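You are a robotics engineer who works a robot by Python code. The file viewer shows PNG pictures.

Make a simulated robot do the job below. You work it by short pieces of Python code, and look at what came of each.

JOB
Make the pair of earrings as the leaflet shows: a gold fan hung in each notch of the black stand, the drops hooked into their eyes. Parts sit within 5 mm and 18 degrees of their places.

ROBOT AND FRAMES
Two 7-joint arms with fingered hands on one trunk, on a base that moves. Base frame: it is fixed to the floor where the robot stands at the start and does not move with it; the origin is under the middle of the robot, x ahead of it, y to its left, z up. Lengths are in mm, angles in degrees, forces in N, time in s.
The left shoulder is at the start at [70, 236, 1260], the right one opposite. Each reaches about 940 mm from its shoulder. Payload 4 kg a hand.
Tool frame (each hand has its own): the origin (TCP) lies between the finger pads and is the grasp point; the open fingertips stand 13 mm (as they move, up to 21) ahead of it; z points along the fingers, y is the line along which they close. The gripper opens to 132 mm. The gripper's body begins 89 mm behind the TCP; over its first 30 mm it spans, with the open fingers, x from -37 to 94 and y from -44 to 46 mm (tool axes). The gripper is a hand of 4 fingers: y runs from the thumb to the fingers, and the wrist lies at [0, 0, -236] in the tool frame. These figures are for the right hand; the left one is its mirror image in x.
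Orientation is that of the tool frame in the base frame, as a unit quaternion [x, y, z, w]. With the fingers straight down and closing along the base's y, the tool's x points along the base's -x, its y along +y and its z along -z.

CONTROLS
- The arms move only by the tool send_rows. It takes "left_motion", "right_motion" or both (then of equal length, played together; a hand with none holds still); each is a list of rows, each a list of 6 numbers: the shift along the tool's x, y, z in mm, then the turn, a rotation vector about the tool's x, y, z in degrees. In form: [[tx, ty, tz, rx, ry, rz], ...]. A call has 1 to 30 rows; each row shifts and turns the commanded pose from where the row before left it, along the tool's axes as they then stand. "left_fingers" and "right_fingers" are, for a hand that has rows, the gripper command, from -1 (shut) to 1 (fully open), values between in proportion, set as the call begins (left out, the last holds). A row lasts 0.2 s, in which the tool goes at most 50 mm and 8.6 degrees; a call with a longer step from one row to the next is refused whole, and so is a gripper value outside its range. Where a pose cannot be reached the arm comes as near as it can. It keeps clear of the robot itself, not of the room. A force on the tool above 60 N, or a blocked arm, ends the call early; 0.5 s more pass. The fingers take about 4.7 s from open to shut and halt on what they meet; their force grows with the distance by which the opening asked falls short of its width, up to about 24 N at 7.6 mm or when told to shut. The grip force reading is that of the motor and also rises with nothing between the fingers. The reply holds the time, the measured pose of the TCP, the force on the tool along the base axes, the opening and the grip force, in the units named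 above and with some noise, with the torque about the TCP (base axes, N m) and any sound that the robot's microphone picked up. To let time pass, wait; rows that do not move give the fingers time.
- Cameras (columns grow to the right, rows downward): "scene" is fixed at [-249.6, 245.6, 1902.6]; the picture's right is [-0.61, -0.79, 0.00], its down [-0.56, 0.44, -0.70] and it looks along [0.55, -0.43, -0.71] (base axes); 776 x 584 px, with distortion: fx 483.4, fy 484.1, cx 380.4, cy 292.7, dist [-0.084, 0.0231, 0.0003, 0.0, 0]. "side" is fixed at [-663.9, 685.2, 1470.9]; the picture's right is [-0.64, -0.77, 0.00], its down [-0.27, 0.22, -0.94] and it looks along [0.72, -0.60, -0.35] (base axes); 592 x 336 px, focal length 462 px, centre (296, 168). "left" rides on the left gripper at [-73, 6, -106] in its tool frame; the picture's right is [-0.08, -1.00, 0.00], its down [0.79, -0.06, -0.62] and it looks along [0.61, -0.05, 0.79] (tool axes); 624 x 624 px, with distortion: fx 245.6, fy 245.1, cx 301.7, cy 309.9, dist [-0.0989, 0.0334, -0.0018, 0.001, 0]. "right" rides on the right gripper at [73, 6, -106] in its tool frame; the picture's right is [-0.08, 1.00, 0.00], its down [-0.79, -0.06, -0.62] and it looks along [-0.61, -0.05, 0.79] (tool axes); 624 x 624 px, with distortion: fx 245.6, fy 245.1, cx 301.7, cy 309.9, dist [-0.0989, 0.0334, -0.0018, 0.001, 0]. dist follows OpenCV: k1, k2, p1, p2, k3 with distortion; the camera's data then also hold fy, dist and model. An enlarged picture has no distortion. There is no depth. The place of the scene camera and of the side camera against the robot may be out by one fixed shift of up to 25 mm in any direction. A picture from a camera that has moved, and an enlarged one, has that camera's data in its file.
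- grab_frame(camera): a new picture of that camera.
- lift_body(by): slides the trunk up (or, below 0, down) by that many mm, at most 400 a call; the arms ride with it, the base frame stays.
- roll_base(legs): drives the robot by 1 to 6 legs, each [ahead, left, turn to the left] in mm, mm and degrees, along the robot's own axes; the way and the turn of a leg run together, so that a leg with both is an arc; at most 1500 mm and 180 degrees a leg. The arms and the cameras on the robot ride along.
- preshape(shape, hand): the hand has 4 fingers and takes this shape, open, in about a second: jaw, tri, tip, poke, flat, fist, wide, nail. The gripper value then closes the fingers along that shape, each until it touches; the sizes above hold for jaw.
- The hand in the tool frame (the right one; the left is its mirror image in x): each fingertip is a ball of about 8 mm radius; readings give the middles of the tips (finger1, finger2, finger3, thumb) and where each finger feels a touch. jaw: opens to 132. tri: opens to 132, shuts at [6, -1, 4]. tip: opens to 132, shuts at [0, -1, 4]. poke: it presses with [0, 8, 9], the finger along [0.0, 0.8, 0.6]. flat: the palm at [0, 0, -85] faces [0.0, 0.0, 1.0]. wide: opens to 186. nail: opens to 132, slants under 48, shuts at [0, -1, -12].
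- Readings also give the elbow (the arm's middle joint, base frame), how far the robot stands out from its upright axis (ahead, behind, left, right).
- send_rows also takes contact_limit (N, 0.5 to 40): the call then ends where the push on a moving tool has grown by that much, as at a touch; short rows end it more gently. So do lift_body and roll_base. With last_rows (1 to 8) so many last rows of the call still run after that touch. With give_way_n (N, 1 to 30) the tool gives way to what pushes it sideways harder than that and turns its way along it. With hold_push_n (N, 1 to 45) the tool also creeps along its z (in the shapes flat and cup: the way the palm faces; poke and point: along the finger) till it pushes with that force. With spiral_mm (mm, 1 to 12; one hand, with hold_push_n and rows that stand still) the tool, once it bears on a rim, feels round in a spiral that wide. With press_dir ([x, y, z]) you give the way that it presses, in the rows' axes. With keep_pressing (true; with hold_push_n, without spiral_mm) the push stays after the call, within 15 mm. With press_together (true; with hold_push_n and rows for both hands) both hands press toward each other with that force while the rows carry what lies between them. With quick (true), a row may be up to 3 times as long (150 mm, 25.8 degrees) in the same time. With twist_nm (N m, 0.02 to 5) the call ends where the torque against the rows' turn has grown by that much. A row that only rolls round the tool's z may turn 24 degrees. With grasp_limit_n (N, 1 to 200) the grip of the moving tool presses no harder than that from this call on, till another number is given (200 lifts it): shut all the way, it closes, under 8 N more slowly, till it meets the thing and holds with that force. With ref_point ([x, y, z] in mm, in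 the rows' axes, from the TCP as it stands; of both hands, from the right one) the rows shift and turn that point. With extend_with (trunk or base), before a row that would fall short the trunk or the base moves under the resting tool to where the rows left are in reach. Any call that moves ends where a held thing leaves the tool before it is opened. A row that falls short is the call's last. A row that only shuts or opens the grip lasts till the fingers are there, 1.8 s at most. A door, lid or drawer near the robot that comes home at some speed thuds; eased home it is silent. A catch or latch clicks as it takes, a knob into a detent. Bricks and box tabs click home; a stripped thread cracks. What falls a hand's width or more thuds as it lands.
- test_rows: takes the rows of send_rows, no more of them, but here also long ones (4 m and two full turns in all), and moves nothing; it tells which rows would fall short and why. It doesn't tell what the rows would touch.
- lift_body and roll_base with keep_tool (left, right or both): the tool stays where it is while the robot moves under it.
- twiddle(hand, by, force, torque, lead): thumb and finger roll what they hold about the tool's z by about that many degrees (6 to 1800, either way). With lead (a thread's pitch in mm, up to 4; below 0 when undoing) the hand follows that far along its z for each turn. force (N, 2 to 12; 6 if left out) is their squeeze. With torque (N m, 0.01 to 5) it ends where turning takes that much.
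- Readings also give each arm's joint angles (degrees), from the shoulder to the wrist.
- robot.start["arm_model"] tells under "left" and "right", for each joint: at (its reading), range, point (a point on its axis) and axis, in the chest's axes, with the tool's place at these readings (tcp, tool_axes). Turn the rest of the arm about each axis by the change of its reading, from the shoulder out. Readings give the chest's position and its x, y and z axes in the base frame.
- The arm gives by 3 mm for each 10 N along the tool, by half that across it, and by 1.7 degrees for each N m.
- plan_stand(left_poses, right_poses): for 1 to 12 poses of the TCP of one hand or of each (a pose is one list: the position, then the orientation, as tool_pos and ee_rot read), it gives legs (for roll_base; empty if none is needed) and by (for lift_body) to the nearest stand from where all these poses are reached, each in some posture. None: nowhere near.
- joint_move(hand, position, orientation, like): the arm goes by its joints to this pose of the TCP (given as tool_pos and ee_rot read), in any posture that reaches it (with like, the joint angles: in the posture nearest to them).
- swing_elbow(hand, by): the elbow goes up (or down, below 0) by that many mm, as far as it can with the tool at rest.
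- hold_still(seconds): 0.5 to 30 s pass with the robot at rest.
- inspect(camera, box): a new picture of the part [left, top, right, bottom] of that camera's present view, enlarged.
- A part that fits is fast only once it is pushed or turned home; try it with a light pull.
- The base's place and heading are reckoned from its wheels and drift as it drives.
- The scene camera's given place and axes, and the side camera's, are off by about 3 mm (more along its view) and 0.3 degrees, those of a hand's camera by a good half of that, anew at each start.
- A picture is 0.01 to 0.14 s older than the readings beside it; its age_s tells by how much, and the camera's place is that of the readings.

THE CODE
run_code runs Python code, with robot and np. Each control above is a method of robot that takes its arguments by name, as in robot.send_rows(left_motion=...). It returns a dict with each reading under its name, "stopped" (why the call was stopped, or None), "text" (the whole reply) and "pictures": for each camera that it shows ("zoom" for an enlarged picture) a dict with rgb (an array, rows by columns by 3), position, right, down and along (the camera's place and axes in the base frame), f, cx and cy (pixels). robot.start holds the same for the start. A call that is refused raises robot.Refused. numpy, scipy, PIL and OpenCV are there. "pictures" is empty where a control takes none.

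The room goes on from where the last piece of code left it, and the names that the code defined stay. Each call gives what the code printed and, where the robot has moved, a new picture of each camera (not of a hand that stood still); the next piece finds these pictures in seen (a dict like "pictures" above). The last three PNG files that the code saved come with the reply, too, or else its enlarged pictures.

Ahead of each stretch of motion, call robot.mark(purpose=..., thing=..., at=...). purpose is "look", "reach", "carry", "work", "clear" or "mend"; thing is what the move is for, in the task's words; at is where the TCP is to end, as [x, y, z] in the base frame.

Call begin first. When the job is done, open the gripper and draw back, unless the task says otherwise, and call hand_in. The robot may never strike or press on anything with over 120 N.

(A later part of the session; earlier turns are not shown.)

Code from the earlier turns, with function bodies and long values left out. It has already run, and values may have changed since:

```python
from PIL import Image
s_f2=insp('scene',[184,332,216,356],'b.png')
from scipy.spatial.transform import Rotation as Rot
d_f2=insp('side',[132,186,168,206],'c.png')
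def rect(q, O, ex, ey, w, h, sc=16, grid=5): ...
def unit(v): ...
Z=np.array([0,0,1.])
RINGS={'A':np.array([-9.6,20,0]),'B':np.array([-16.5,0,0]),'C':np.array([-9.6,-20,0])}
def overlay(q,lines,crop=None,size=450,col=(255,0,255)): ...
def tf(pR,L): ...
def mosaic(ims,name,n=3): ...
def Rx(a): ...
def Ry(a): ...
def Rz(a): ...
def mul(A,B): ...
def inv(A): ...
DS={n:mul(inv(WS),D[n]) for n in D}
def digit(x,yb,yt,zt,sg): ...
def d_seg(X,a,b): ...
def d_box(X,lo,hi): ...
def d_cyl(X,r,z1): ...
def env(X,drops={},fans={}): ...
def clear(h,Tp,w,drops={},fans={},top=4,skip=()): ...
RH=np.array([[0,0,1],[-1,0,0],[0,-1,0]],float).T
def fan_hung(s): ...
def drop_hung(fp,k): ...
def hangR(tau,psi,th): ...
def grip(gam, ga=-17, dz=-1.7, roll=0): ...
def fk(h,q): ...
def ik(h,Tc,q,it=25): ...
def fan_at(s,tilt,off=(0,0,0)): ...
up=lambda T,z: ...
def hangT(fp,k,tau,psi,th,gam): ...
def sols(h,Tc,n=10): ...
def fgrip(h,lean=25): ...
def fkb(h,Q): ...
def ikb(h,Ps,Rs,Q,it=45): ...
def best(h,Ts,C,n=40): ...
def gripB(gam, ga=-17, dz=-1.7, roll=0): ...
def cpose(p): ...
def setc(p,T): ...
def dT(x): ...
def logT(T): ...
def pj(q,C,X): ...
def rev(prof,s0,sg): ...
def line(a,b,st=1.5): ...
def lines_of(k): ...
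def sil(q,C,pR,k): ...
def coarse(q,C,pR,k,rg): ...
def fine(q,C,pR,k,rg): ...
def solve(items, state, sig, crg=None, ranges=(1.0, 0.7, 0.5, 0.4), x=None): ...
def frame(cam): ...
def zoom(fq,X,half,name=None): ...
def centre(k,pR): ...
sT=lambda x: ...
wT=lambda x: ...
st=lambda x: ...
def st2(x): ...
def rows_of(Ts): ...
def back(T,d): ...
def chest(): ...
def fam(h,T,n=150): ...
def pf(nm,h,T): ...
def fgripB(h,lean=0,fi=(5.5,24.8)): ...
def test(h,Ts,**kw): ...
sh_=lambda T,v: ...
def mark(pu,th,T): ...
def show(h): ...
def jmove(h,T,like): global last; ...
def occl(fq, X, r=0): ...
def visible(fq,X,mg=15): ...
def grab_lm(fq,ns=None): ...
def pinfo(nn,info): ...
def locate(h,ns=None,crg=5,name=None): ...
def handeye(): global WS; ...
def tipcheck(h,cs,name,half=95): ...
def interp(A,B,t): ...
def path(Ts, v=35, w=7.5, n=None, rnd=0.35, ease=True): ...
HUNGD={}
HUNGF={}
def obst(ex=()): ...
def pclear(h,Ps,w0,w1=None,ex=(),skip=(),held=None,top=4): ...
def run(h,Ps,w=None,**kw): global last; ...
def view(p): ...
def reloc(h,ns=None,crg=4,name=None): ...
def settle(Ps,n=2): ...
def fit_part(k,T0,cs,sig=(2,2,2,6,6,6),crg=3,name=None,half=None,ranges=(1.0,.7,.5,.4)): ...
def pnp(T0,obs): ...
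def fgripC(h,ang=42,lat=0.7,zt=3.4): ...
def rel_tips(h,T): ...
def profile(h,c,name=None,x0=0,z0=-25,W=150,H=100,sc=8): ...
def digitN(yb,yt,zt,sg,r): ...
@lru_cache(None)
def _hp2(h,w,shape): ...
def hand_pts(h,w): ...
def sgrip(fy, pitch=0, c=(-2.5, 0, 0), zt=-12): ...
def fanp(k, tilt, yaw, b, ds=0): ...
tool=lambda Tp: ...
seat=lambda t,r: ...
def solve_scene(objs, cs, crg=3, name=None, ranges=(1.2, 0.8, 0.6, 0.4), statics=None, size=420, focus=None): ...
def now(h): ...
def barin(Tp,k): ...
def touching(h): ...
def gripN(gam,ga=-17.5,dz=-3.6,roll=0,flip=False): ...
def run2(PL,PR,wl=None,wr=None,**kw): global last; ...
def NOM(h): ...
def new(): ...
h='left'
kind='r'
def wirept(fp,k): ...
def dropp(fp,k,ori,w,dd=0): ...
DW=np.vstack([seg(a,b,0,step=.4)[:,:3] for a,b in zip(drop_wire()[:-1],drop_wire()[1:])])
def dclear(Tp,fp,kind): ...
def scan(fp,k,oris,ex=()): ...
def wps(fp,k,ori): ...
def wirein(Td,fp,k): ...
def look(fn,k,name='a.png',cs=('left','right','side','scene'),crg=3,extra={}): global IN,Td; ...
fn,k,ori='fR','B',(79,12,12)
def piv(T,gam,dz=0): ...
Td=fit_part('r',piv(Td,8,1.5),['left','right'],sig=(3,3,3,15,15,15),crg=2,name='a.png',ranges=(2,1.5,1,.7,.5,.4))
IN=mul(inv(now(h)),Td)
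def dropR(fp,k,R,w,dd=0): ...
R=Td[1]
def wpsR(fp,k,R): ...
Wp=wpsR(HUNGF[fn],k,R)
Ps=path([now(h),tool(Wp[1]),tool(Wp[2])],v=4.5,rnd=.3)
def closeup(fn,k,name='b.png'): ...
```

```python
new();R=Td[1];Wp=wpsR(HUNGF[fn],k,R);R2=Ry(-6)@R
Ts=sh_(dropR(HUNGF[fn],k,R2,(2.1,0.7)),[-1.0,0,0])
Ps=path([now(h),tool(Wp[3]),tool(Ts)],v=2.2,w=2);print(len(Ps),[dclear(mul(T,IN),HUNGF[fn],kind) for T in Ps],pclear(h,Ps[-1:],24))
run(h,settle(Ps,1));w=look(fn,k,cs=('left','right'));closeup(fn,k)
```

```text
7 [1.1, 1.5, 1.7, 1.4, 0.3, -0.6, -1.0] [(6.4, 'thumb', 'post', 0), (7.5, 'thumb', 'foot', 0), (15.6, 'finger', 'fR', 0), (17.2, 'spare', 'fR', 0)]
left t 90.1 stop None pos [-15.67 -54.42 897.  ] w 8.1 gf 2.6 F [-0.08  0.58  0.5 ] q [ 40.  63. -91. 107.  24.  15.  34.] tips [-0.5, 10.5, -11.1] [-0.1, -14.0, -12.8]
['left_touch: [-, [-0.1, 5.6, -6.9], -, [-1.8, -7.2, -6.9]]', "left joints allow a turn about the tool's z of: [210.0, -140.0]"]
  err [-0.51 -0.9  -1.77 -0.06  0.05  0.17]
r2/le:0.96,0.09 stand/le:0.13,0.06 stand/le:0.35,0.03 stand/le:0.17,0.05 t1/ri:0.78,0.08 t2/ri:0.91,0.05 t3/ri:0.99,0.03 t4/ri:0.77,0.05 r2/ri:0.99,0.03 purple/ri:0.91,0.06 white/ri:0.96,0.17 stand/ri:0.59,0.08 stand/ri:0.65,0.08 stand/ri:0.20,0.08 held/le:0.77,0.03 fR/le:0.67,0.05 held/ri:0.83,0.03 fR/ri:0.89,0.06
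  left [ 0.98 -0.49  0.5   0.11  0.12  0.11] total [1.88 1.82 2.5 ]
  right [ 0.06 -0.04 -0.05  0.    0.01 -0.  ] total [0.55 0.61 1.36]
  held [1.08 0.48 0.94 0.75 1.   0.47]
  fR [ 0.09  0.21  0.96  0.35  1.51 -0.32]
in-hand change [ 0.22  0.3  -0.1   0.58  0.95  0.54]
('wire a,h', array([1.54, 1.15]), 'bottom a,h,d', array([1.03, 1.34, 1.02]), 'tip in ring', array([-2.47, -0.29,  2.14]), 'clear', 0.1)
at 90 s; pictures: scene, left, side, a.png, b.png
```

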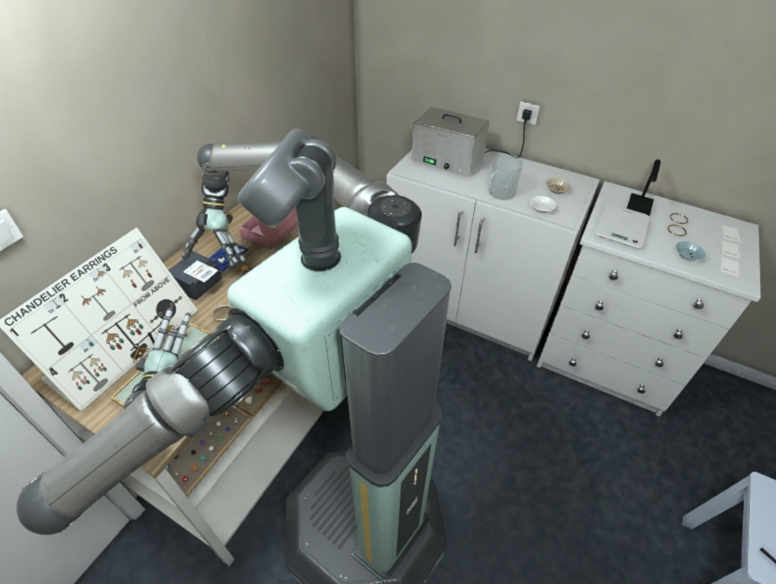

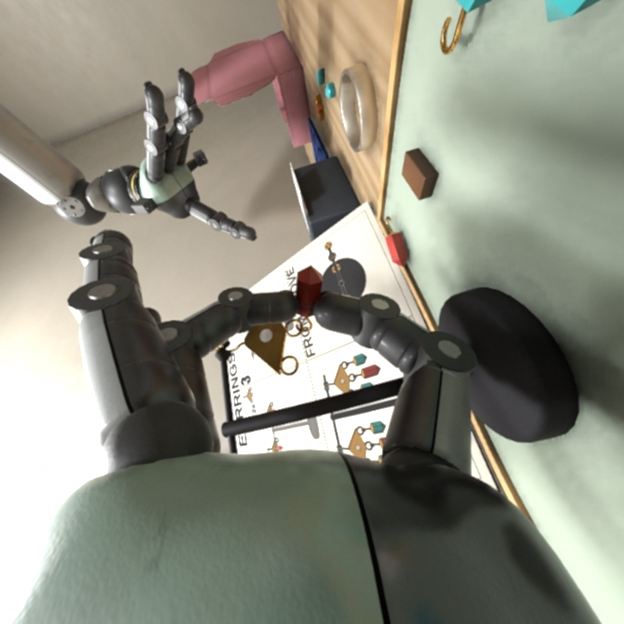

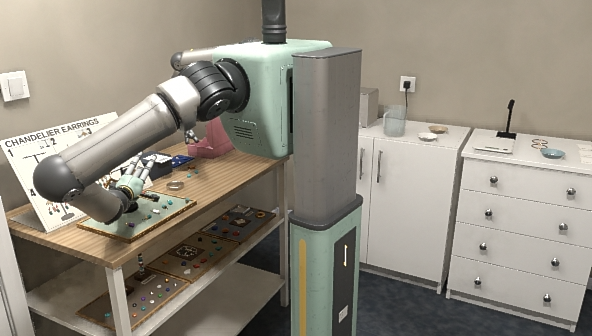

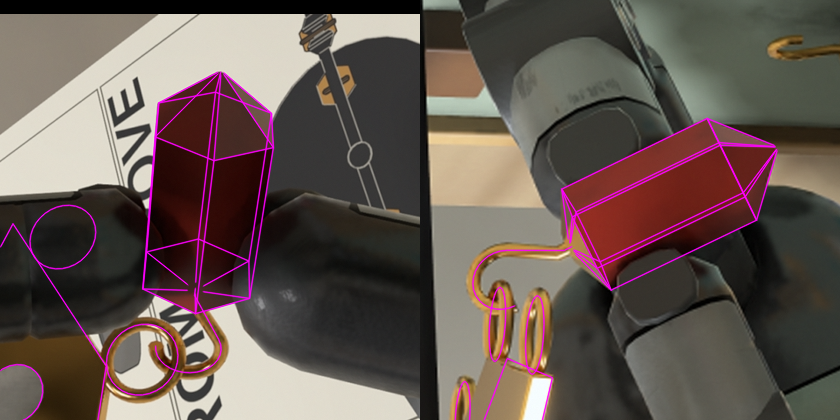

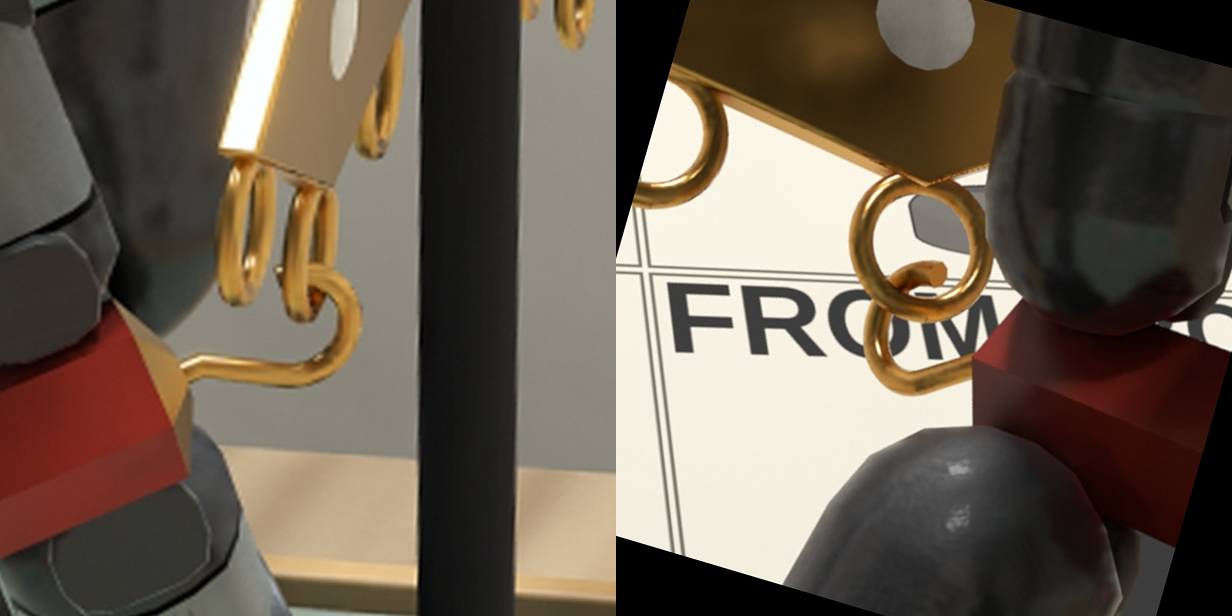

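```python
new();N=now(h);Wc=wirept(HUNGF[fn],k)
def about(T,c,Q,v): return c+Q@(T[0]-c)+np.array(v,float),Q@T[1]
A=about(N,Wc,Ry(-7),[-6,0,1.5]);B=sh_(A,A[1][:,1]*3)
print(pclear(h,[A],20),pclear(h,[B],24),pclear(h,path([B,back(B,40)],v=5),24))
run(h,path([N,A],v=3.5,w=3))
mark('clear','red drop',back(B,40))
N=now(h);B=sh_(N,N[1][:,1]*3)
run(h,[N,N,interp(N,B,.3),interp(N,B,.7),B,B],22)
closeup(fn,k);zoom(frame('right'),Wc-[10,0,5],55,'a.png');
```

```text
[(5.9, 'thumb', 'post', 0), (7.3, 'thumb', 'foot', 0), (18.0, 'thumb', 'fR', 0), (20.9, 'finger', 'fR', 0)] [(6.8, 'thumb', 'post', 0), (9.3, 'thumb', 'foot', 0), (17.5, 'thumb', 'fR', 0), (23.0, 'finger', 'fR', 0)] [(6.8, 'thumb', 'post', 0), (9.3, 'thumb', 'foot', 0), (17.5, 'thumb', 'fR', 0), (23.0, 'finger', 'fR', 0)]
left t 91.4 stop None pos [-18.04 -54.2  897.82] w 8.1 gf 3.1 F [-0.69 -0.36  1.  ] q [ 38.  61. -92. 105.  29.  17.  27.] tips [-0.5, 10.5, -11.1] [-0.1, -14.0, -12.8]
['left_touch: [-, [0.6, 4.6, -5.1], -, [0.4, -7.3, -7.2]]', "left joints allow a turn about the tool's z of: [210.0, -150.0]"]
  err [ 1.8  -0.45  0.13  0.1  -0.09 -0.08]
left t 93.6 stop None pos [-19.9  -56.92 900.21] w 22.0 gf 0.0 F [-0.26 -0.11  0.6 ] q [ 38.  62. -92. 106.  29.  17.  27.] tips [0.3, 19.4, -11.3] [-1.3, -20.7, -13.3]
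["left joints allow a turn about the tool's z of: [210.0, -150.0]"]
  err [-1.53  0.5   1.38  0.04  0.05 -0.08]
at 94 s; pictures: scene, left, side, b.png, a.png
```

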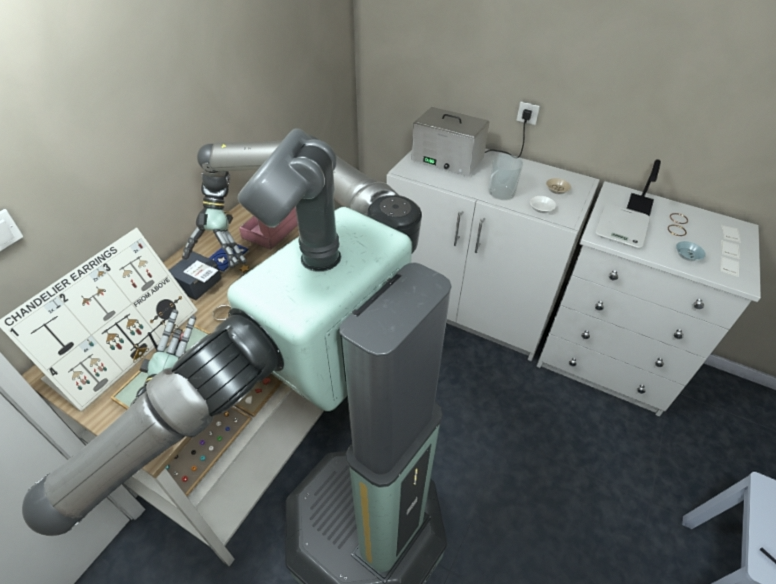

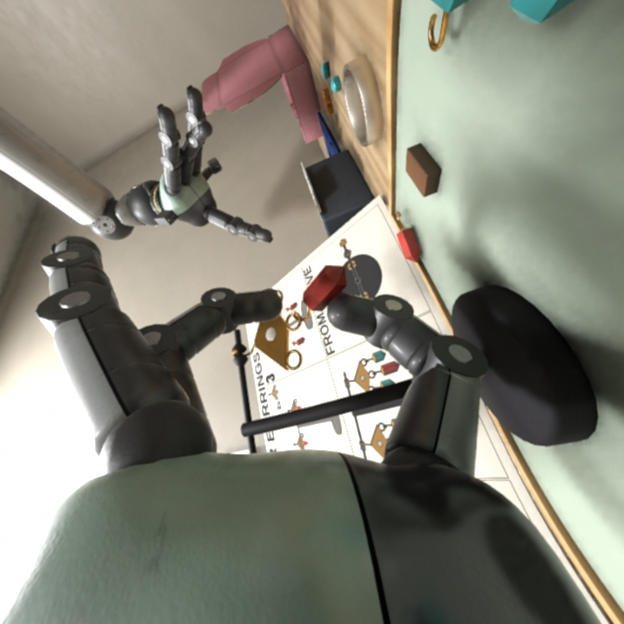

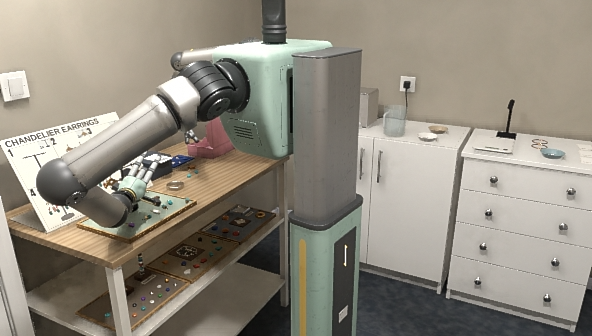

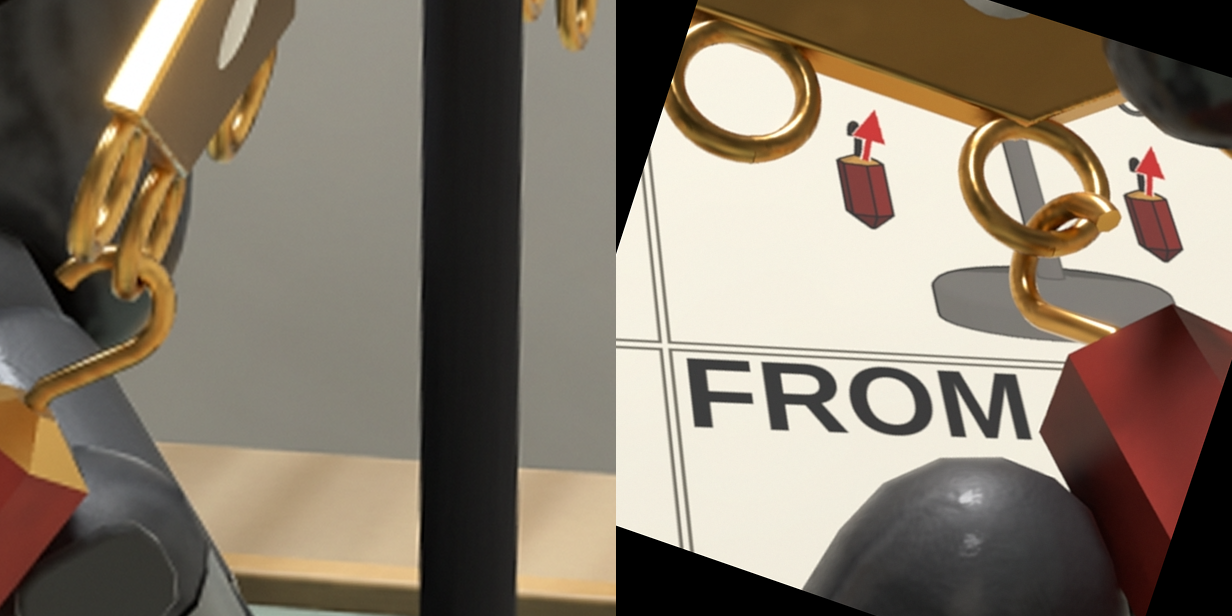

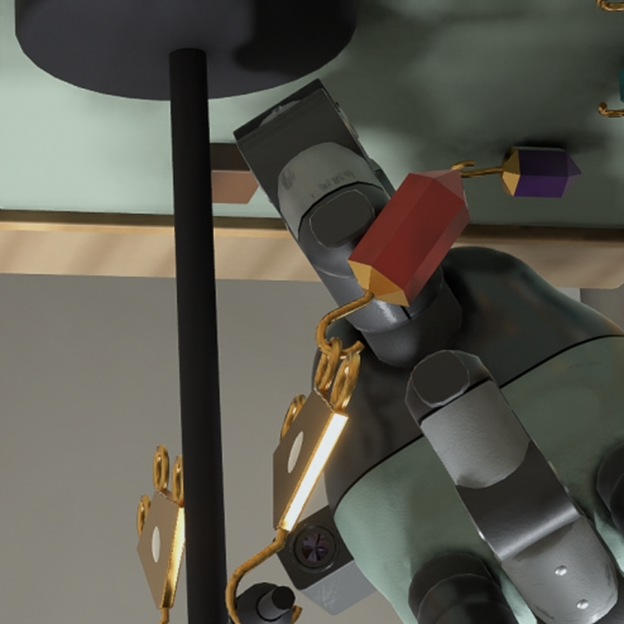

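```python
new();N=now(h);B=sh_(back(N,32),[-2,0,0])
run(h,path([N,sh_(back(N,14),[2,0,-2]),B],v=6))
def hungpose(fn,k): return wirept(HUNGF[fn],k)-[0,0,2.3],RH
def yawtilt(T): 
    a=T[1][:,0];Q=Rot.align_vectors([Z],[a])[0].as_matrix()@T[1];return 'tilt',np.degrees(np.arccos(a[2])).round(1),'yaw',np.degrees(np.arctan2(-Q[1,1],-Q[0,1])).round(1)
zoom(frame('right'),[0,-45,900],55,'a.png');
```

```text
left t 95.5 stop None pos [-36.77 -28.57 900.83] w 22.0 gf 0.1 F [ 0.21  0.24 -0.7 ] q [ 36.  66. -92. 108.  30.  20.  27.] tips [0.3, 19.4, -11.3] [-1.3, -20.7, -13.3]
["left joints allow a turn about the tool's z of: [200.0, -150.0]"]
  err [ 0.07 -1.09  0.   -0.08 -0.02  0.07]
at 96 s; pictures: scene, left, side, a.png
```

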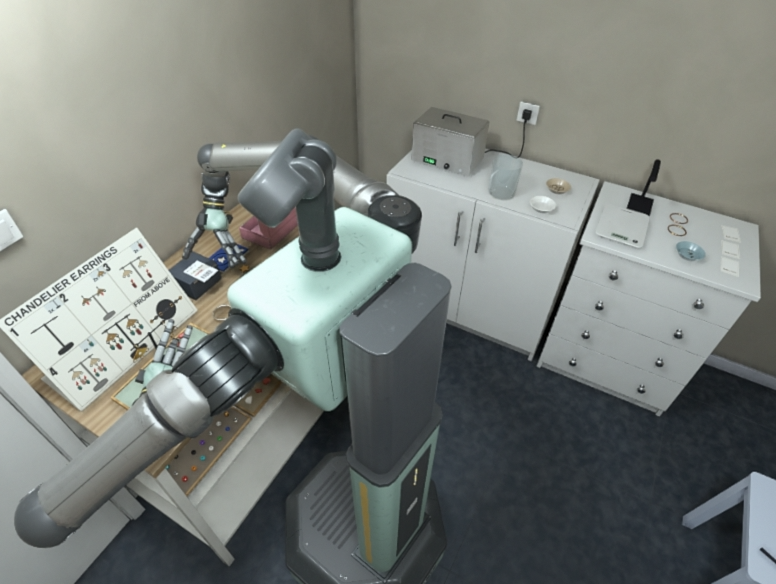

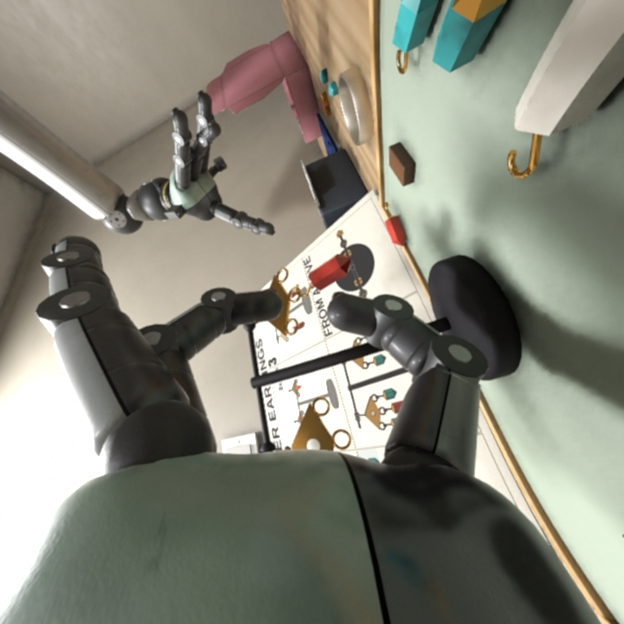

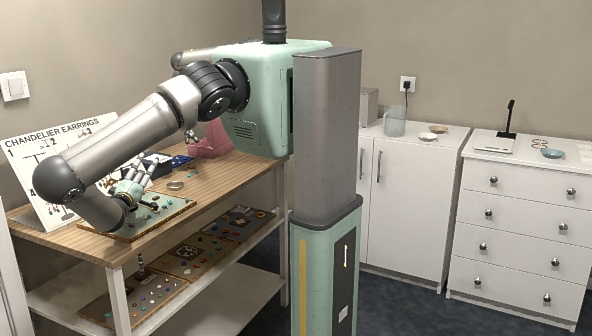

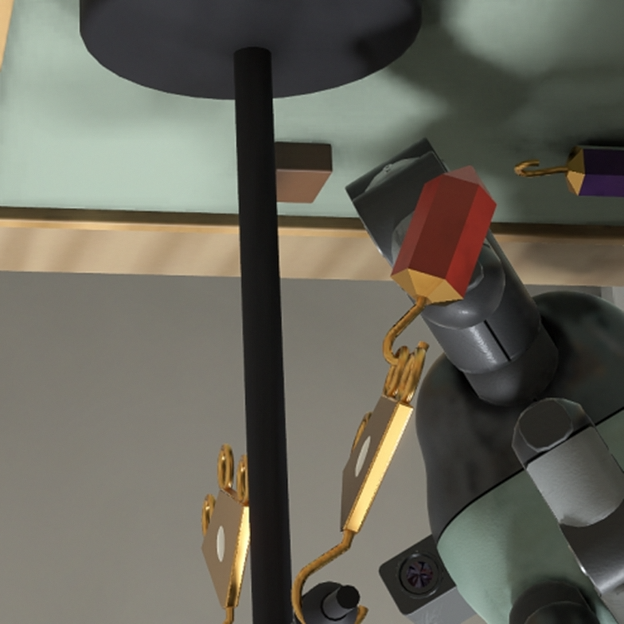

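```python
new();HUNGD['r1']=hungpose('fR','B')
def survey(cs=('left','right','side','scene'),name='a.png',crg=3,focus=None):
    new();objs={**{n:('f',T,(1.5,1.5,1.5,5,5,5)) for n,T in HUNGF.items()},**{n:(n[0],T,(2,2,2,20,5,5)) for n,T in HUNGD.items()}}
    O=solve_scene(objs,list(cs),crg=crg,name=name,focus=focus,ranges=(1.5,1.2,.8,.6,.4),size=360)
    for n in HUNGF: HUNGF[n]=O[n];print(n,barin(O[n],1 if n=='fL' else -1),logT(mul(inv(fan_hung(44.7 if n=='fL' else -44.7)),O[n])))
    for n in HUNGD: HUNGD[n]=O[n];print(n,O[n][0],yawtilt(O[n]))
survey(focus=['r1']);closeup(fn,k)
```

```text
t3/le:0.73,0.03 r2/le:0.91,0.07 white/le:0.73,0.03 stand/le:0.31,0.06 stand/le:0.35,0.06 stand/le:0.16,0.12 t1/ri:0.72,0.1 t2/ri:0.87,0.06 t3/ri:1.00,0.05 t4/ri:0.78,0.03 r2/ri:0.99,0.03 purple/ri:0.94,0.06 white/ri:0.84,0.16 stand/ri:0.58,0.08 stand/ri:0.65,0.08 stand/ri:0.20,0.08 stand/si:0.53,0.06 stand/si:0.51,0.05 stand/si:0.04,0.12 stand/sc:0.64,0.05 stand/sc:0.68,0.05 stand/sc:0.44,0.05 fR/le:0.38,0.13 r1/le:0.49,0.14 fL/ri:0.80,0.06 fR/ri:0.78,0.13 r1/ri:0.92,0.08 fL/si:0.75,0.04 fL/sc:0.93,0.05 fR/sc:0.27,0.14 r1/sc:0.27,0.11
  left [-0.65  0.56  0.14  0.04 -0.2  -0.05] total [1.46 1.01 2.18]
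  right [-0.14  0.07  0.03 -0.02  0.    0.03] total [0.58 0.82 1.57]
  fL [ 0.01  0.01 -0.02  0.01  0.03 -0.02]
  fR [ 0.3  -0.49 -2.57 -0.49 -1.14  0.88]
  r1 [  1.86  -4.67   4.49 -10.22  -0.03   2.89]
fL ('bar at u,n', array([28.79,  0.18]), 'ds', np.float64(0.3), 'yaw', np.float64(-0.9)) [-0.06  0.43 -0.37 -0.93  0.21 -0.06]
fR ('bar at u,n', array([28.39,  2.27]), 'ds', np.float64(0.09), 'yaw', np.float64(-0.4)) [ 0.36 -0.2  -1.81 -0.43  2.    0.75]
r1 [  2.25 -48.82 903.43] ('tilt', np.float64(2.9), 'yaw', np.float64(-10.2))
at 101 s; pictures: a.png, b.png
```

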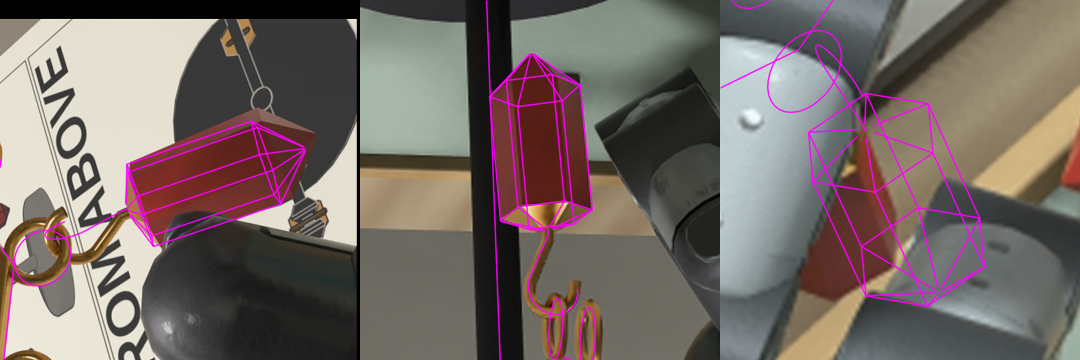

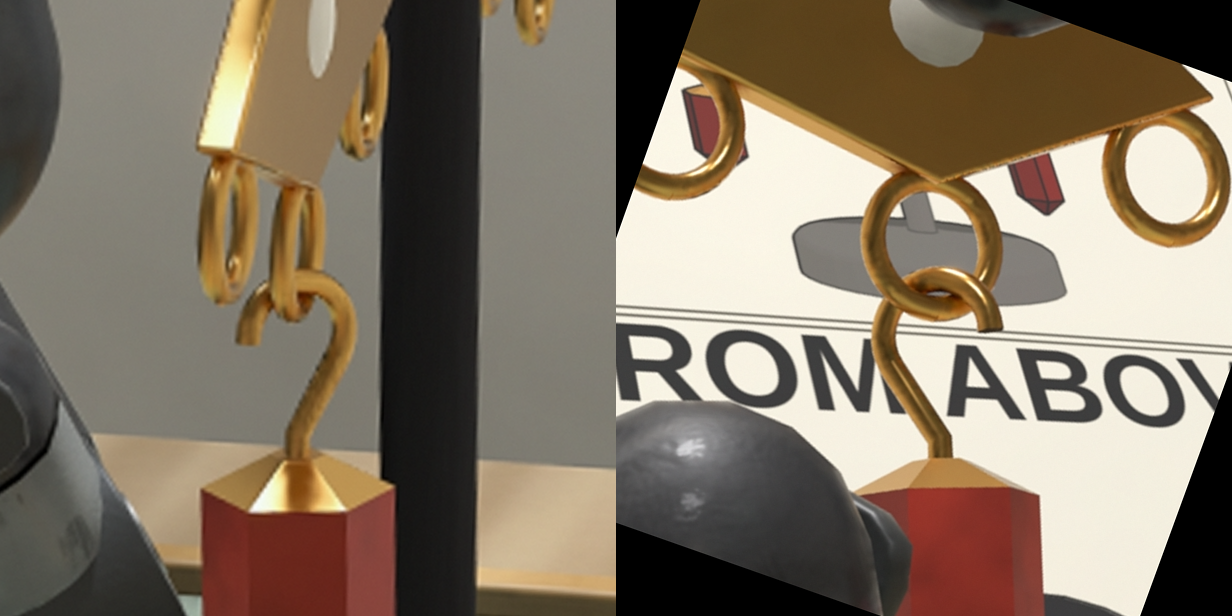

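```python
SLOT={'r1':('fR','B')}
def survey(cs=('left','right','side','scene'),name='a.png',which=None,fans=True):
    new()
    if fans:
        O=solve_scene({n:('f',T,(1.5,1.5,1.5,5,5,5)) for n,T in HUNGF.items()},list(cs),crg=2,ranges=(1.5,1.2,.8,.6,.4))
        for n in HUNGF: HUNGF[n]=O[n];print(n,barin(O[n],1 if n=='fL' else -1),logT(mul(inv(fan_hung(44.7 if n=='fL' else -44.7)),O[n])))
    fq={c:frame(c) for c in cs};ims=[]
    for n in (which or SLOT):
        T0=hungpose(*SLOT[n]);X=centre(n[0],T0)
        its=[(zoom(fq[c],X,27),n[0]) for c in cs if visible(fq[c],X) and not (occl(fq[c],X,-2) and occl(fq[c],T0[0],-2))];cp=[cpose(q) for q,_ in its];bs=None
        for y in (-45,-30,-15,0,15,30,45):
            T1=(T0[0],Rz(y)@T0[1]);x,info,obs=solve(its,lambda x:[(c,mul(T1,dT(x))) for c in cp],[.5,.5,.5,8,2,2],None,(1.2,.8,.5,.4));T=mul(T1,dT(x))
            sc=sum((np.abs(np.sum((pj(q,c,tf(T,o[0]))-o[1])*o[2],1))<.15).sum() for (q,_),c,o in zip(its,cp,obs))
            if bs is None or sc>bs[0]: bs=(sc,T,info)
        HUNGD[n]=bs[1];print(n,bs[1][0],yawtilt(bs[1]),end=' ');pinfo([n]*len(its),bs[2])
        ims+=[overlay(q,[tf(bs[1],L) for L in lines_of(n[0])],size=330) for q,_ in its]
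    if ims: mosaic(ims,name,min(len(ims),5))
HUNGF['fR']=fan_hung(-44.6);survey()
```

```text
t3/le:0.74,0.05 r2/le:0.90,0.07 white/le:0.70,0.03 stand/le:0.31,0.06 stand/le:0.34,0.04 stand/le:0.15,0.09 t1/ri:0.70,0.08 t2/ri:0.88,0.05 t3/ri:0.99,0.05 t4/ri:0.78,0.03 r2/ri:0.99,0.03 purple/ri:0.92,0.06 white/ri:0.84,0.16 stand/ri:0.58,0.06 stand/ri:0.64,0.08 stand/ri:0.17,0.11 stand/si:0.53,0.05 stand/si:0.51,0.05 stand/si:0.04,0.13 stand/sc:0.64,0.05 stand/sc:0.68,0.05 stand/sc:0.44,0.05 fL/le:0.58,0.07 fR/le:0.76,0.07 fL/ri:0.81,0.06 fR/ri:0.88,0.05 fL/si:0.74,0.05 fL/sc:0.93,0.05 fR/sc:0.41,0.15
  left [ 0.02  0.03 -0.01  0.01  0.02  0.05] total [1.5  1.01 2.18]
  right [ 0.01 -0.09 -0.06  0.   -0.02 -0.02] total [0.47 0.7  1.53]
  fL [-0.02  0.01  0.    0.01 -0.   -0.05]
  fR [ 0.35 -0.5  -0.51 -0.7   0.68  0.25]
fL ('bar at u,n', array([28.81,  0.18]), 'ds', np.float64(0.28), 'yaw', np.float64(-0.9)) [-0.08  0.44 -0.37 -0.92  0.21 -0.11]
fR ('bar at u,n', array([28.45,  0.3 ]), 'ds', np.float64(-0.38), 'yaw', np.float64(-0.7)) [ 0.35 -0.4  -0.51 -0.7   0.68  0.25]
r1 [  0.17 -45.44 901.99] ('tilt', np.float64(1.0), 'yaw', np.float64(41.0)) r1/le:0.50,0.12 r1/ri:0.96,0.06 r1/sc:0.32,0.11
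at 101 s; pictures: a.png
```

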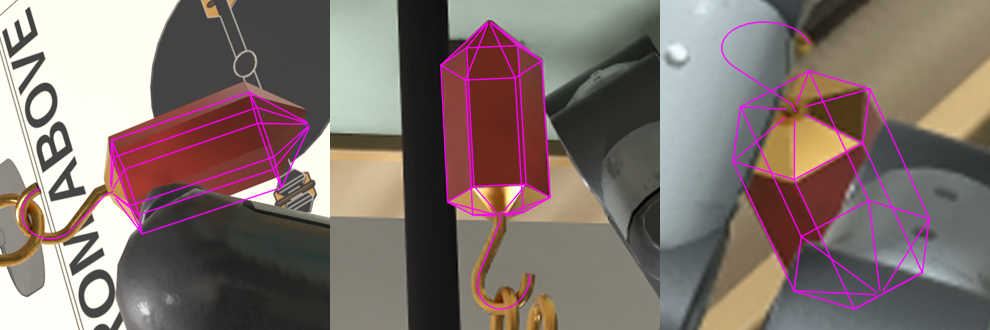

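```python
new();fr=frame('right');fl=frame('left')
for gam in (0,-6,-10,-14):
    G=mul(DS['r2'],gripN(gam,ga=-17,dz=-6.3));print(gam,clear(h,G,17,*obst(['r2']),top=7))
kind='r';IN=inv(gripN(0,ga=-16.5,dz=-6.5))
def scanR(fp,k,oris,ex=(),wrel=22):
    for ori in oris:
        Wp=wpsR(fp,k,hangR(*ori));print(ori,[dclear(T,fp,kind) for T in Wp[2:]],pclear(h,[tool(T) for T in Wp[1:]],8,top=3,ex=ex),'rel',pclear(h,[tool(sh_(Wp[-1],[0,0,-2]))],wrel,top=1,ex=ex))
scanR(HUNGF['fL'],'B',[(t,0,th) for t in (10,25,35,45) for th in (10,16,22)],ex=['r2'],wrel=30)
q=zoom(frame('scene'),centre('r',DS['r2']),30);q2=zoom(fr,centre('r',DS['r2']),30,'b.png')
Image.fromarray(np.hstack([rect(p,[35,-105,818.3],[0,-1,0],[1,0,0],60,50,10,grid=5) for p in (view(s_f2),view(d_f2),q2)])).save('a.png')
```

```text
0 [(-6.9, 'spare', 'floor'), (-2.1, 'palm', 'fR'), (-0.9, 'spare', 'r1'), (1.0, 'thumb', 'rim'), (2.4, 'spare', 'table'), (3.7, 'finger', 'floor'), (4.0, 'thumb', 'floor')]
-6 [(-9.2, 'spare', 'floor'), (-2.1, 'palm', 'fR'), (0.1, 'spare', 'table'), (1.0, 'thumb', 'rim'), (3.4, 'spare', 'fR'), (3.7, 'finger', 'floor'), (3.7, 'spare', 'r1')]
-10 [(-10.7, 'spare', 'floor'), (-1.4, 'spare', 'table'), (-0.6, 'palm', 'fR'), (1.0, 'thumb', 'rim'), (3.7, 'finger', 'floor'), (4.0, 'thumb', 'floor'), (4.7, 'spare', 'fR')]
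-14 [(-12.1, 'spare', 'floor'), (-2.8, 'spare', 'table'), (1.0, 'thumb', 'rim'), (3.6, 'palm', 'fR'), (3.7, 'finger', 'floor'), (4.0, 'thumb', 'floor'), (7.5, 'spare', 'fR')]
(10, 0, 10) [0.6, 1.3, 1.7] [(-0.9, 'cam', 'table', 0), (-0.0, 'cam', 'rim', 0), (0.4, 'cam', 'floor', 0)] rel [(1.7, 'cam', 'rim', 0)]
(10, 0, 16) [0.6, 1.3, 1.7] [(4.9, 'finger', 'fL', 1), (8.6, 'thumb', 'fL', 1), (10.6, 'cam', 'rim', 0)] rel [(15.0, 'cam', 'rim', 0)]
(10, 0, 22) [0.6, 1.3, 1.7] [(4.9, 'finger', 'fL', 1), (8.6, 'thumb', 'fL', 1), (23.7, 'cam', 'rim', 0)] rel [(19.3, 'finger', 'fL', 0)]
(25, 0, 10) [1.8, 1.9, 1.7] [(0.3, 'cam', 'rim', 0), (1.7, 'cam', 'floor', 0), (5.2, 'finger', 'fL', 1)] rel [(4.3, 'cam', 'rim', 0)]
(25, 0, 16) [1.9, 1.9, 1.7] [(5.2, 'finger', 'fL', 1), (8.7, 'thumb', 'fL', 1), (13.3, 'cam', 'rim', 0)] rel [(18.6, 'cam', 'rim', 0)]
(25, 0, 22) [2.0, 1.9, 1.7] [(5.3, 'finger', 'fL', 1), (8.6, 'thumb', 'fL', 1), (27.0, 'cam', 'rim', 0)] rel [(19.3, 'finger', 'fL', 0)]
(35, 0, 10) [2.6, 2.0, 1.7] [(4.7, 'cam', 'rim', 0), (5.4, 'finger', 'fL', 1), (7.3, 'cam', 'floor', 0)] rel [(10.3, 'cam', 'rim', 0)]
(35, 0, 16) [2.6, 2.0, 1.7] [(5.5, 'finger', 'fL', 1), (8.8, 'thumb', 'fL', 1), (18.4, 'cam', 'rim', 0)] rel [(19.4, 'finger', 'fL', 0)]
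(35, 0, 22) [2.6, 2.0, 1.7] [(5.6, 'finger', 'fL', 1), (8.7, 'thumb', 'fL', 1), (25.5, 'spare', 'bar', 1)] rel [(19.4, 'finger', 'fL', 0)]
(45, 0, 10) [2.6, 2.0, 1.7] [(5.7, 'finger', 'fL', 1), (9.2, 'thumb', 'fL', 1), (13.8, 'cam', 'rim', 0)] rel [(19.0, 'finger', 'fL', 0)]
(45, 0, 16) [2.6, 2.0, 1.7] [(5.8, 'finger', 'fL', 1), (9.0, 'thumb', 'fL', 1), (20.4, 'spare', 'bar', 0)] rel [(19.0, 'finger', 'fL', 0)]
(45, 0, 22) [2.6, 2.0, 1.7] [(5.9, 'finger', 'fL', 1), (8.9, 'thumb', 'fL', 1), (17.9, 'spare', 'bar', 0)] rel [(19.0, 'finger', 'fL', 0)]
at 101 s; pictures: b.png, a.png
```

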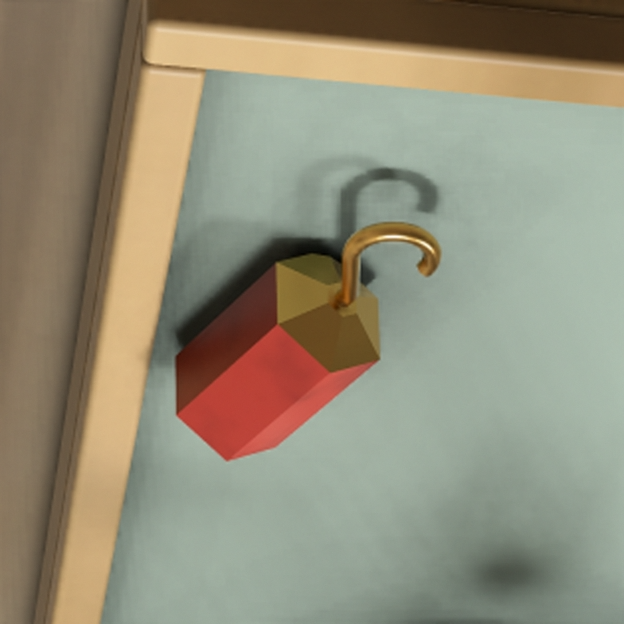

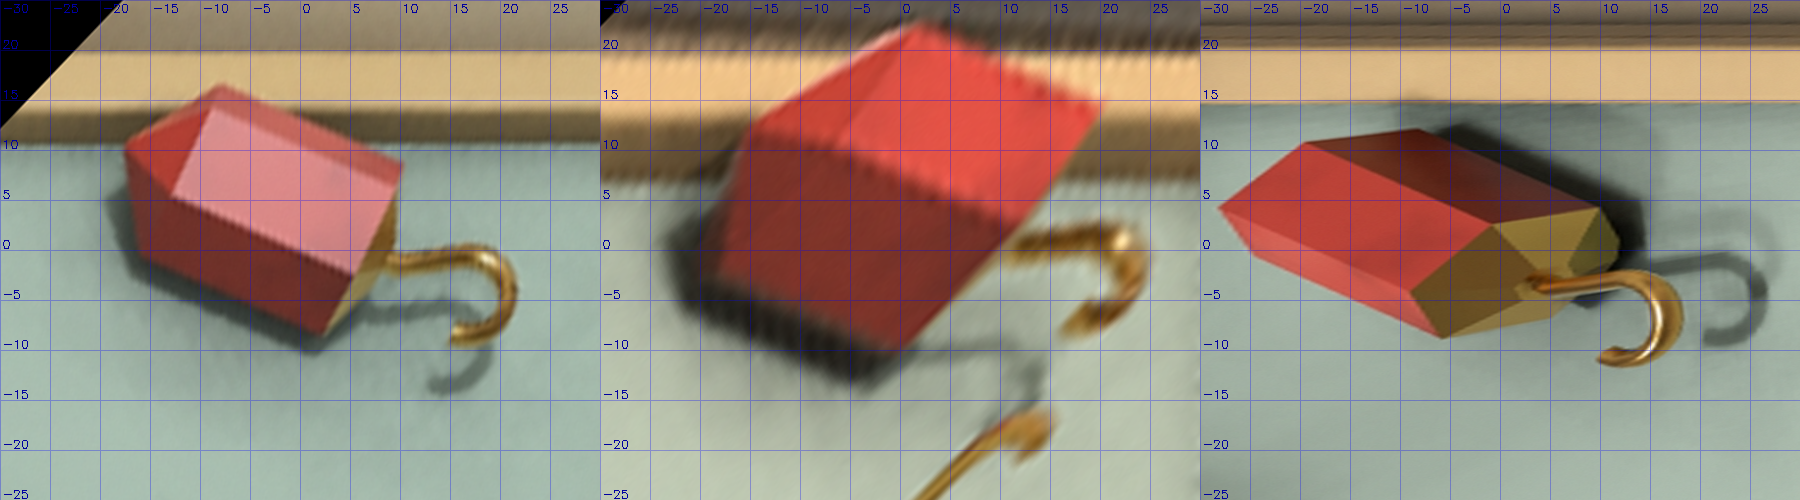

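```python
_env=env
def env(X,drops={},fans={}):
    o=_env(X,drops,fans)
    o['rim']=np.minimum.reduce([d_box(X,[49,-149,800],[55,149,817.9]),d_box(X,[-165,-149,800],[-158,149,817.9]),d_box(X,[-165,142.5,800],[55,149,817.9]),d_box(X,[-165,-149,800],[55,-142.5,817.9])])
    return o
def rclear(Ps,w=20):
    from scipy.spatial import cKDTree
    Rp=np.vstack(list(hand_pts('right',132).values()));Xr=tf(now('right'),Rp[:,:3]);L=np.vstack(list(hand_pts('left',w).values()))[::2]
    return min((np.linalg.norm(tf(T,L[:,:3])[:,None]-Xr[None],axis=2)-L[:,3,None]-Rp[None,:,3]).min() for T in Ps[::2]+Ps[-1:]).round()
for gam,roll in ((-5,-5),(-5,-7),(-8,-7),(0,-7)):
    G=mul(DS['r2'],gripN(gam,ga=-17,dz=-6.0,roll=roll));print(gam,roll,clear(h,G,18,*obst(['r2']),top=6))
G=mul(DS['r2'],gripN(-6,ga=-17,dz=-6.0,roll=-6));N=now(h)
A=sh_(N,[-35,5,12]);B=sh_(G,[8,-28,72]);M=(np.array([-100,-95,915.]),interp(N,G,.8)[1])
Ps=path([N,A,M,B,sh_(G,[2,-4,14])],v=32,w=7.5,rnd=.3);print(len(Ps),pclear(h,Ps,22,19,top=8),test(h,Ps[1:]+[G]),rclear(Ps))
```

```text
-5 -5 [(-1.4, 'thumb', 'rim'), (-1.2, 'spare', 'floor'), (2.2, 'thumb', 'floor'), (2.5, 'spare', 'r1'), (4.8, 'finger', 'floor'), (5.7, 'spare', 'fR')]
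-5 -7 [(-2.1, 'thumb', 'rim'), (1.5, 'thumb', 'floor'), (1.9, 'spare', 'floor'), (2.4, 'spare', 'r1'), (5.4, 'finger', 'floor'), (6.3, 'spare', 'fR')]
-8 -7 [(-2.1, 'thumb', 'rim'), (0.8, 'spare', 'floor'), (1.5, 'thumb', 'floor'), (4.2, 'spare', 'r1'), (5.4, 'finger', 'floor'), (6.3, 'spare', 'fR')]
0 -7 [(-2.1, 'thumb', 'rim'), (-0.9, 'spare', 'r1'), (1.5, 'thumb', 'floor'), (3.9, 'spare', 'floor'), (5.4, 'finger', 'floor'), (6.9, 'thumb', 'leaflet')]
25 [(-4.0, 'spare', 'fR', 23), (5.3, 'spare', 'r1', 24), (9.5, 'finger', 'r2', 24), (11.7, 'palm', 'fR', 24), (11.9, 'thumb', 'r2', 24), (12.2, 'thumb', 'rim', 24), (12.8, 'thumb', 'fR', 13), (13.5, 'thumb', 'foot', 0)] every row is in reach 88.0
at 101 s; pictures: scene, side
```

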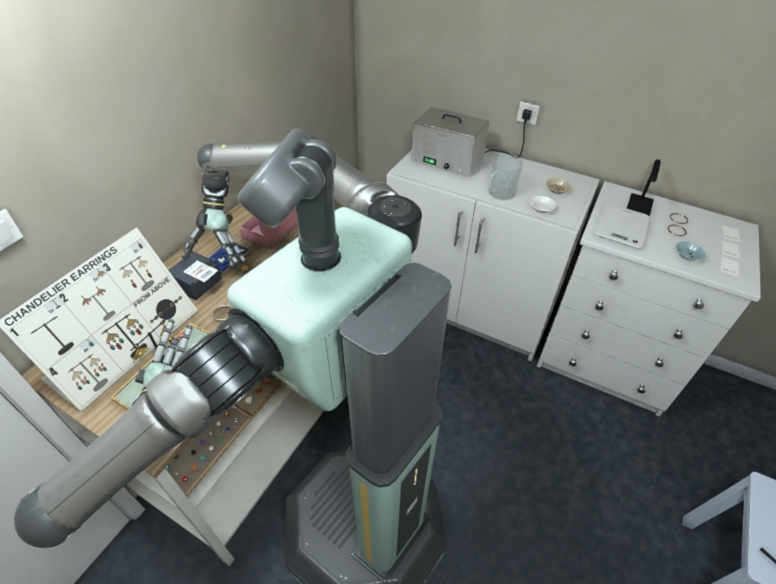

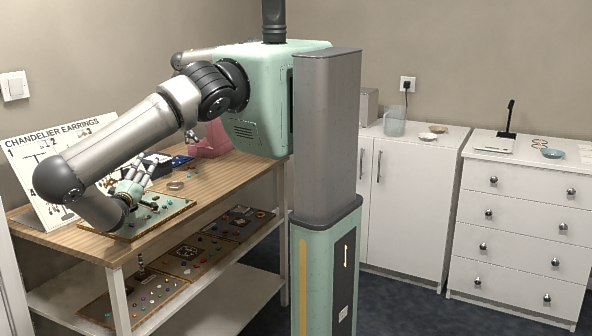

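```python
def pinchpt(T): return tf(T,[0,-0.4,-12])
def G_r2(gam,roll,yaw,dz=-6.3):
    T=mul(DS['r2'],gripN(gam,ga=-17,dz=dz,roll=roll));return about(T,pinchpt(T),Rz(yaw),[0,0,0])
for a in ((-8,-2,6),(-8,-3,6),(-10,-2,6),(-6,-2,9),(-8,-2,9),(-10,-3,8)):
    print(a,clear(h,G_r2(*a),18,*obst(['r2']),top=7))
G=G_r2(-9,-2.5,7);Gp=sh_(G_r2(-15,-3,12),[1,-2,13])
B=sh_(Gp,[4,-24,55]);M=(np.array([-100,-100,915.]),interp(N,Gp,.8)[1])
Ps=path([N,A,M,B,Gp],v=32,w=7.5,rnd=.3);print(len(Ps),pclear(h,Ps,22,19,top=8),test(h,Ps[1:]+[G]),rclear(Ps));print(pclear(h,path([Gp,G],v=3),19,ex=['r2'],top=8))
```

```text
(-8, -2, 6) [(-6.8, 'spare', 'floor'), (-0.2, 'thumb', 'rim'), (1.0, 'palm', 'fR'), (2.5, 'spare', 'table'), (3.4, 'thumb', 'floor'), (4.3, 'finger', 'floor'), (4.7, 'spare', 't3')]
(-8, -3, 6) [(-5.2, 'spare', 'floor'), (-0.5, 'thumb', 'rim'), (2.4, 'palm', 'fR'), (3.1, 'thumb', 'floor'), (4.1, 'spare', 'table'), (4.6, 'finger', 'floor'), (5.3, 'spare', 't3')]
(-10, -2, 6) [(-7.6, 'spare', 'floor'), (-0.2, 'thumb', 'rim'), (1.7, 'spare', 'table'), (3.0, 'palm', 'fR'), (3.4, 'thumb', 'floor'), (4.3, 'finger', 'floor'), (4.5, 'spare', 't3')]
(-6, -2, 9) [(-6.1, 'spare', 'floor'), (-0.5, 'palm', 'fR'), (-0.2, 'thumb', 'rim'), (3.2, 'spare', 'table'), (3.4, 'thumb', 'floor'), (4.3, 'finger', 'floor'), (4.3, 'spare', 't3')]
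(-8, -2, 9) [(-6.8, 'spare', 'floor'), (-0.2, 'thumb', 'rim'), (1.5, 'palm', 'fR'), (2.5, 'spare', 'table'), (3.4, 'thumb', 'floor'), (4.0, 'spare', 't3'), (4.3, 'finger', 'floor')]
(-10, -3, 8) [(-6.0, 'spare', 'floor'), (-0.5, 'thumb', 'rim'), (3.1, 'thumb', 'floor'), (3.3, 'spare', 'table'), (4.3, 'spare', 't3'), (4.6, 'finger', 'floor'), (4.6, 'palm', 'fR')]
25 [(5.3, 'spare', 'floor', 24), (9.2, 'finger', 'r2', 24), (10.5, 'thumb', 'r2', 24), (11.2, 'spare', 'fR', 24), (12.5, 'thumb', 'rim', 24), (12.9, 'spare', 't3', 24), (13.5, 'thumb', 'foot', 0), (16.5, 'thumb', 'fR', 14)] every row is in reach 84.0
[(-6.4, 'spare', 'floor', 7), (-0.4, 'thumb', 'rim', 7), (2.7, 'palm', 'fR', 7), (2.9, 'spare', 'table', 7), (3.2, 'thumb', 'floor', 7), (4.4, 'finger', 'floor', 7), (4.6, 'spare', 't3', 6), (7.4, 'spare', 'fR', 4)]
at 101 s; pictures: scene, side
```

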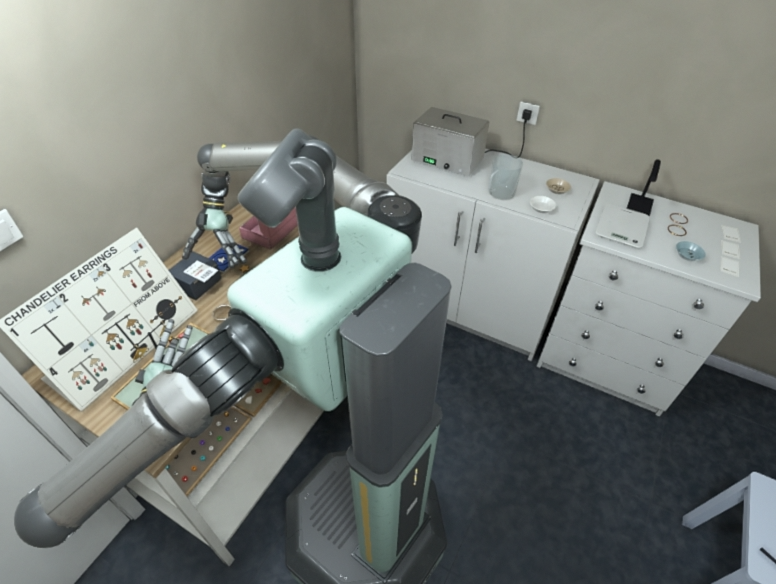

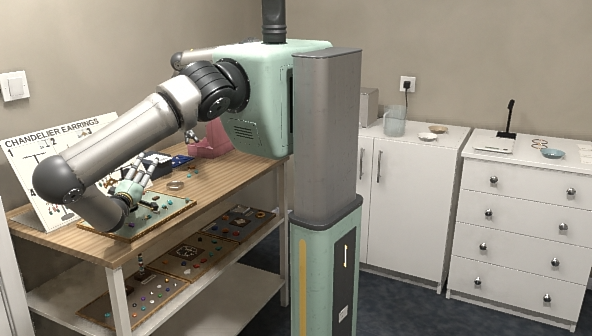

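```python
G=G_r2(-9,-3.5,6);new()
Ps=path([now(h),A,M,B,Gp],v=32,w=7.5,rnd=.3)
mark('reach','red drop',G);run(h,settle(Ps,3),18.8)
reloc('left',['r2','t2','t3','t4','white','t1'],crg=6,name='c.png');print(rel_tips(h,DS['r2']),logT(mul(inv(Gp),now(h))))
tipcheck('left',['left','right'],'a.png');zoom(frame('right'),[20,-70,885],85,'b.png');
```

```text
left t 107.0 stop None pos [  33.74 -103.12  826.76] w 18.1 gf 0.1 F [-0.66 -0.27 -0.1 ] q [  95.   -6. -132.   63.  -69.   19.  -26.] tips [0.3, 16.9, -10.8] [-0.1, -19.3, -12.3]
['left_mean force: [-0.09, 0.21, -0.33]', 'right_mean force: [-0.06, -0.14, 0.24]', "left joints allow a turn about the tool's z of: [150.0, -210.0]"]
  err [-0.02  2.55  1.45  0.2   0.01  0.26]
locate left [-0.87  0.92 -4.44 -0.21  0.04  0.65]
r2/le:0.84,0.12 t2/le:0.38,0.17
  tcp shift [-0.52  0.48  4.63] total [-0.09  1.98  5.96]
[[-12.38  18.6  -22.23]
 [-19.36 -16.95 -22.14]] [-1.57  3.36 -2.89  0.64  0.18  0.75]
at 107 s; pictures: scene, left, side, c.png, a.png, b.png
```

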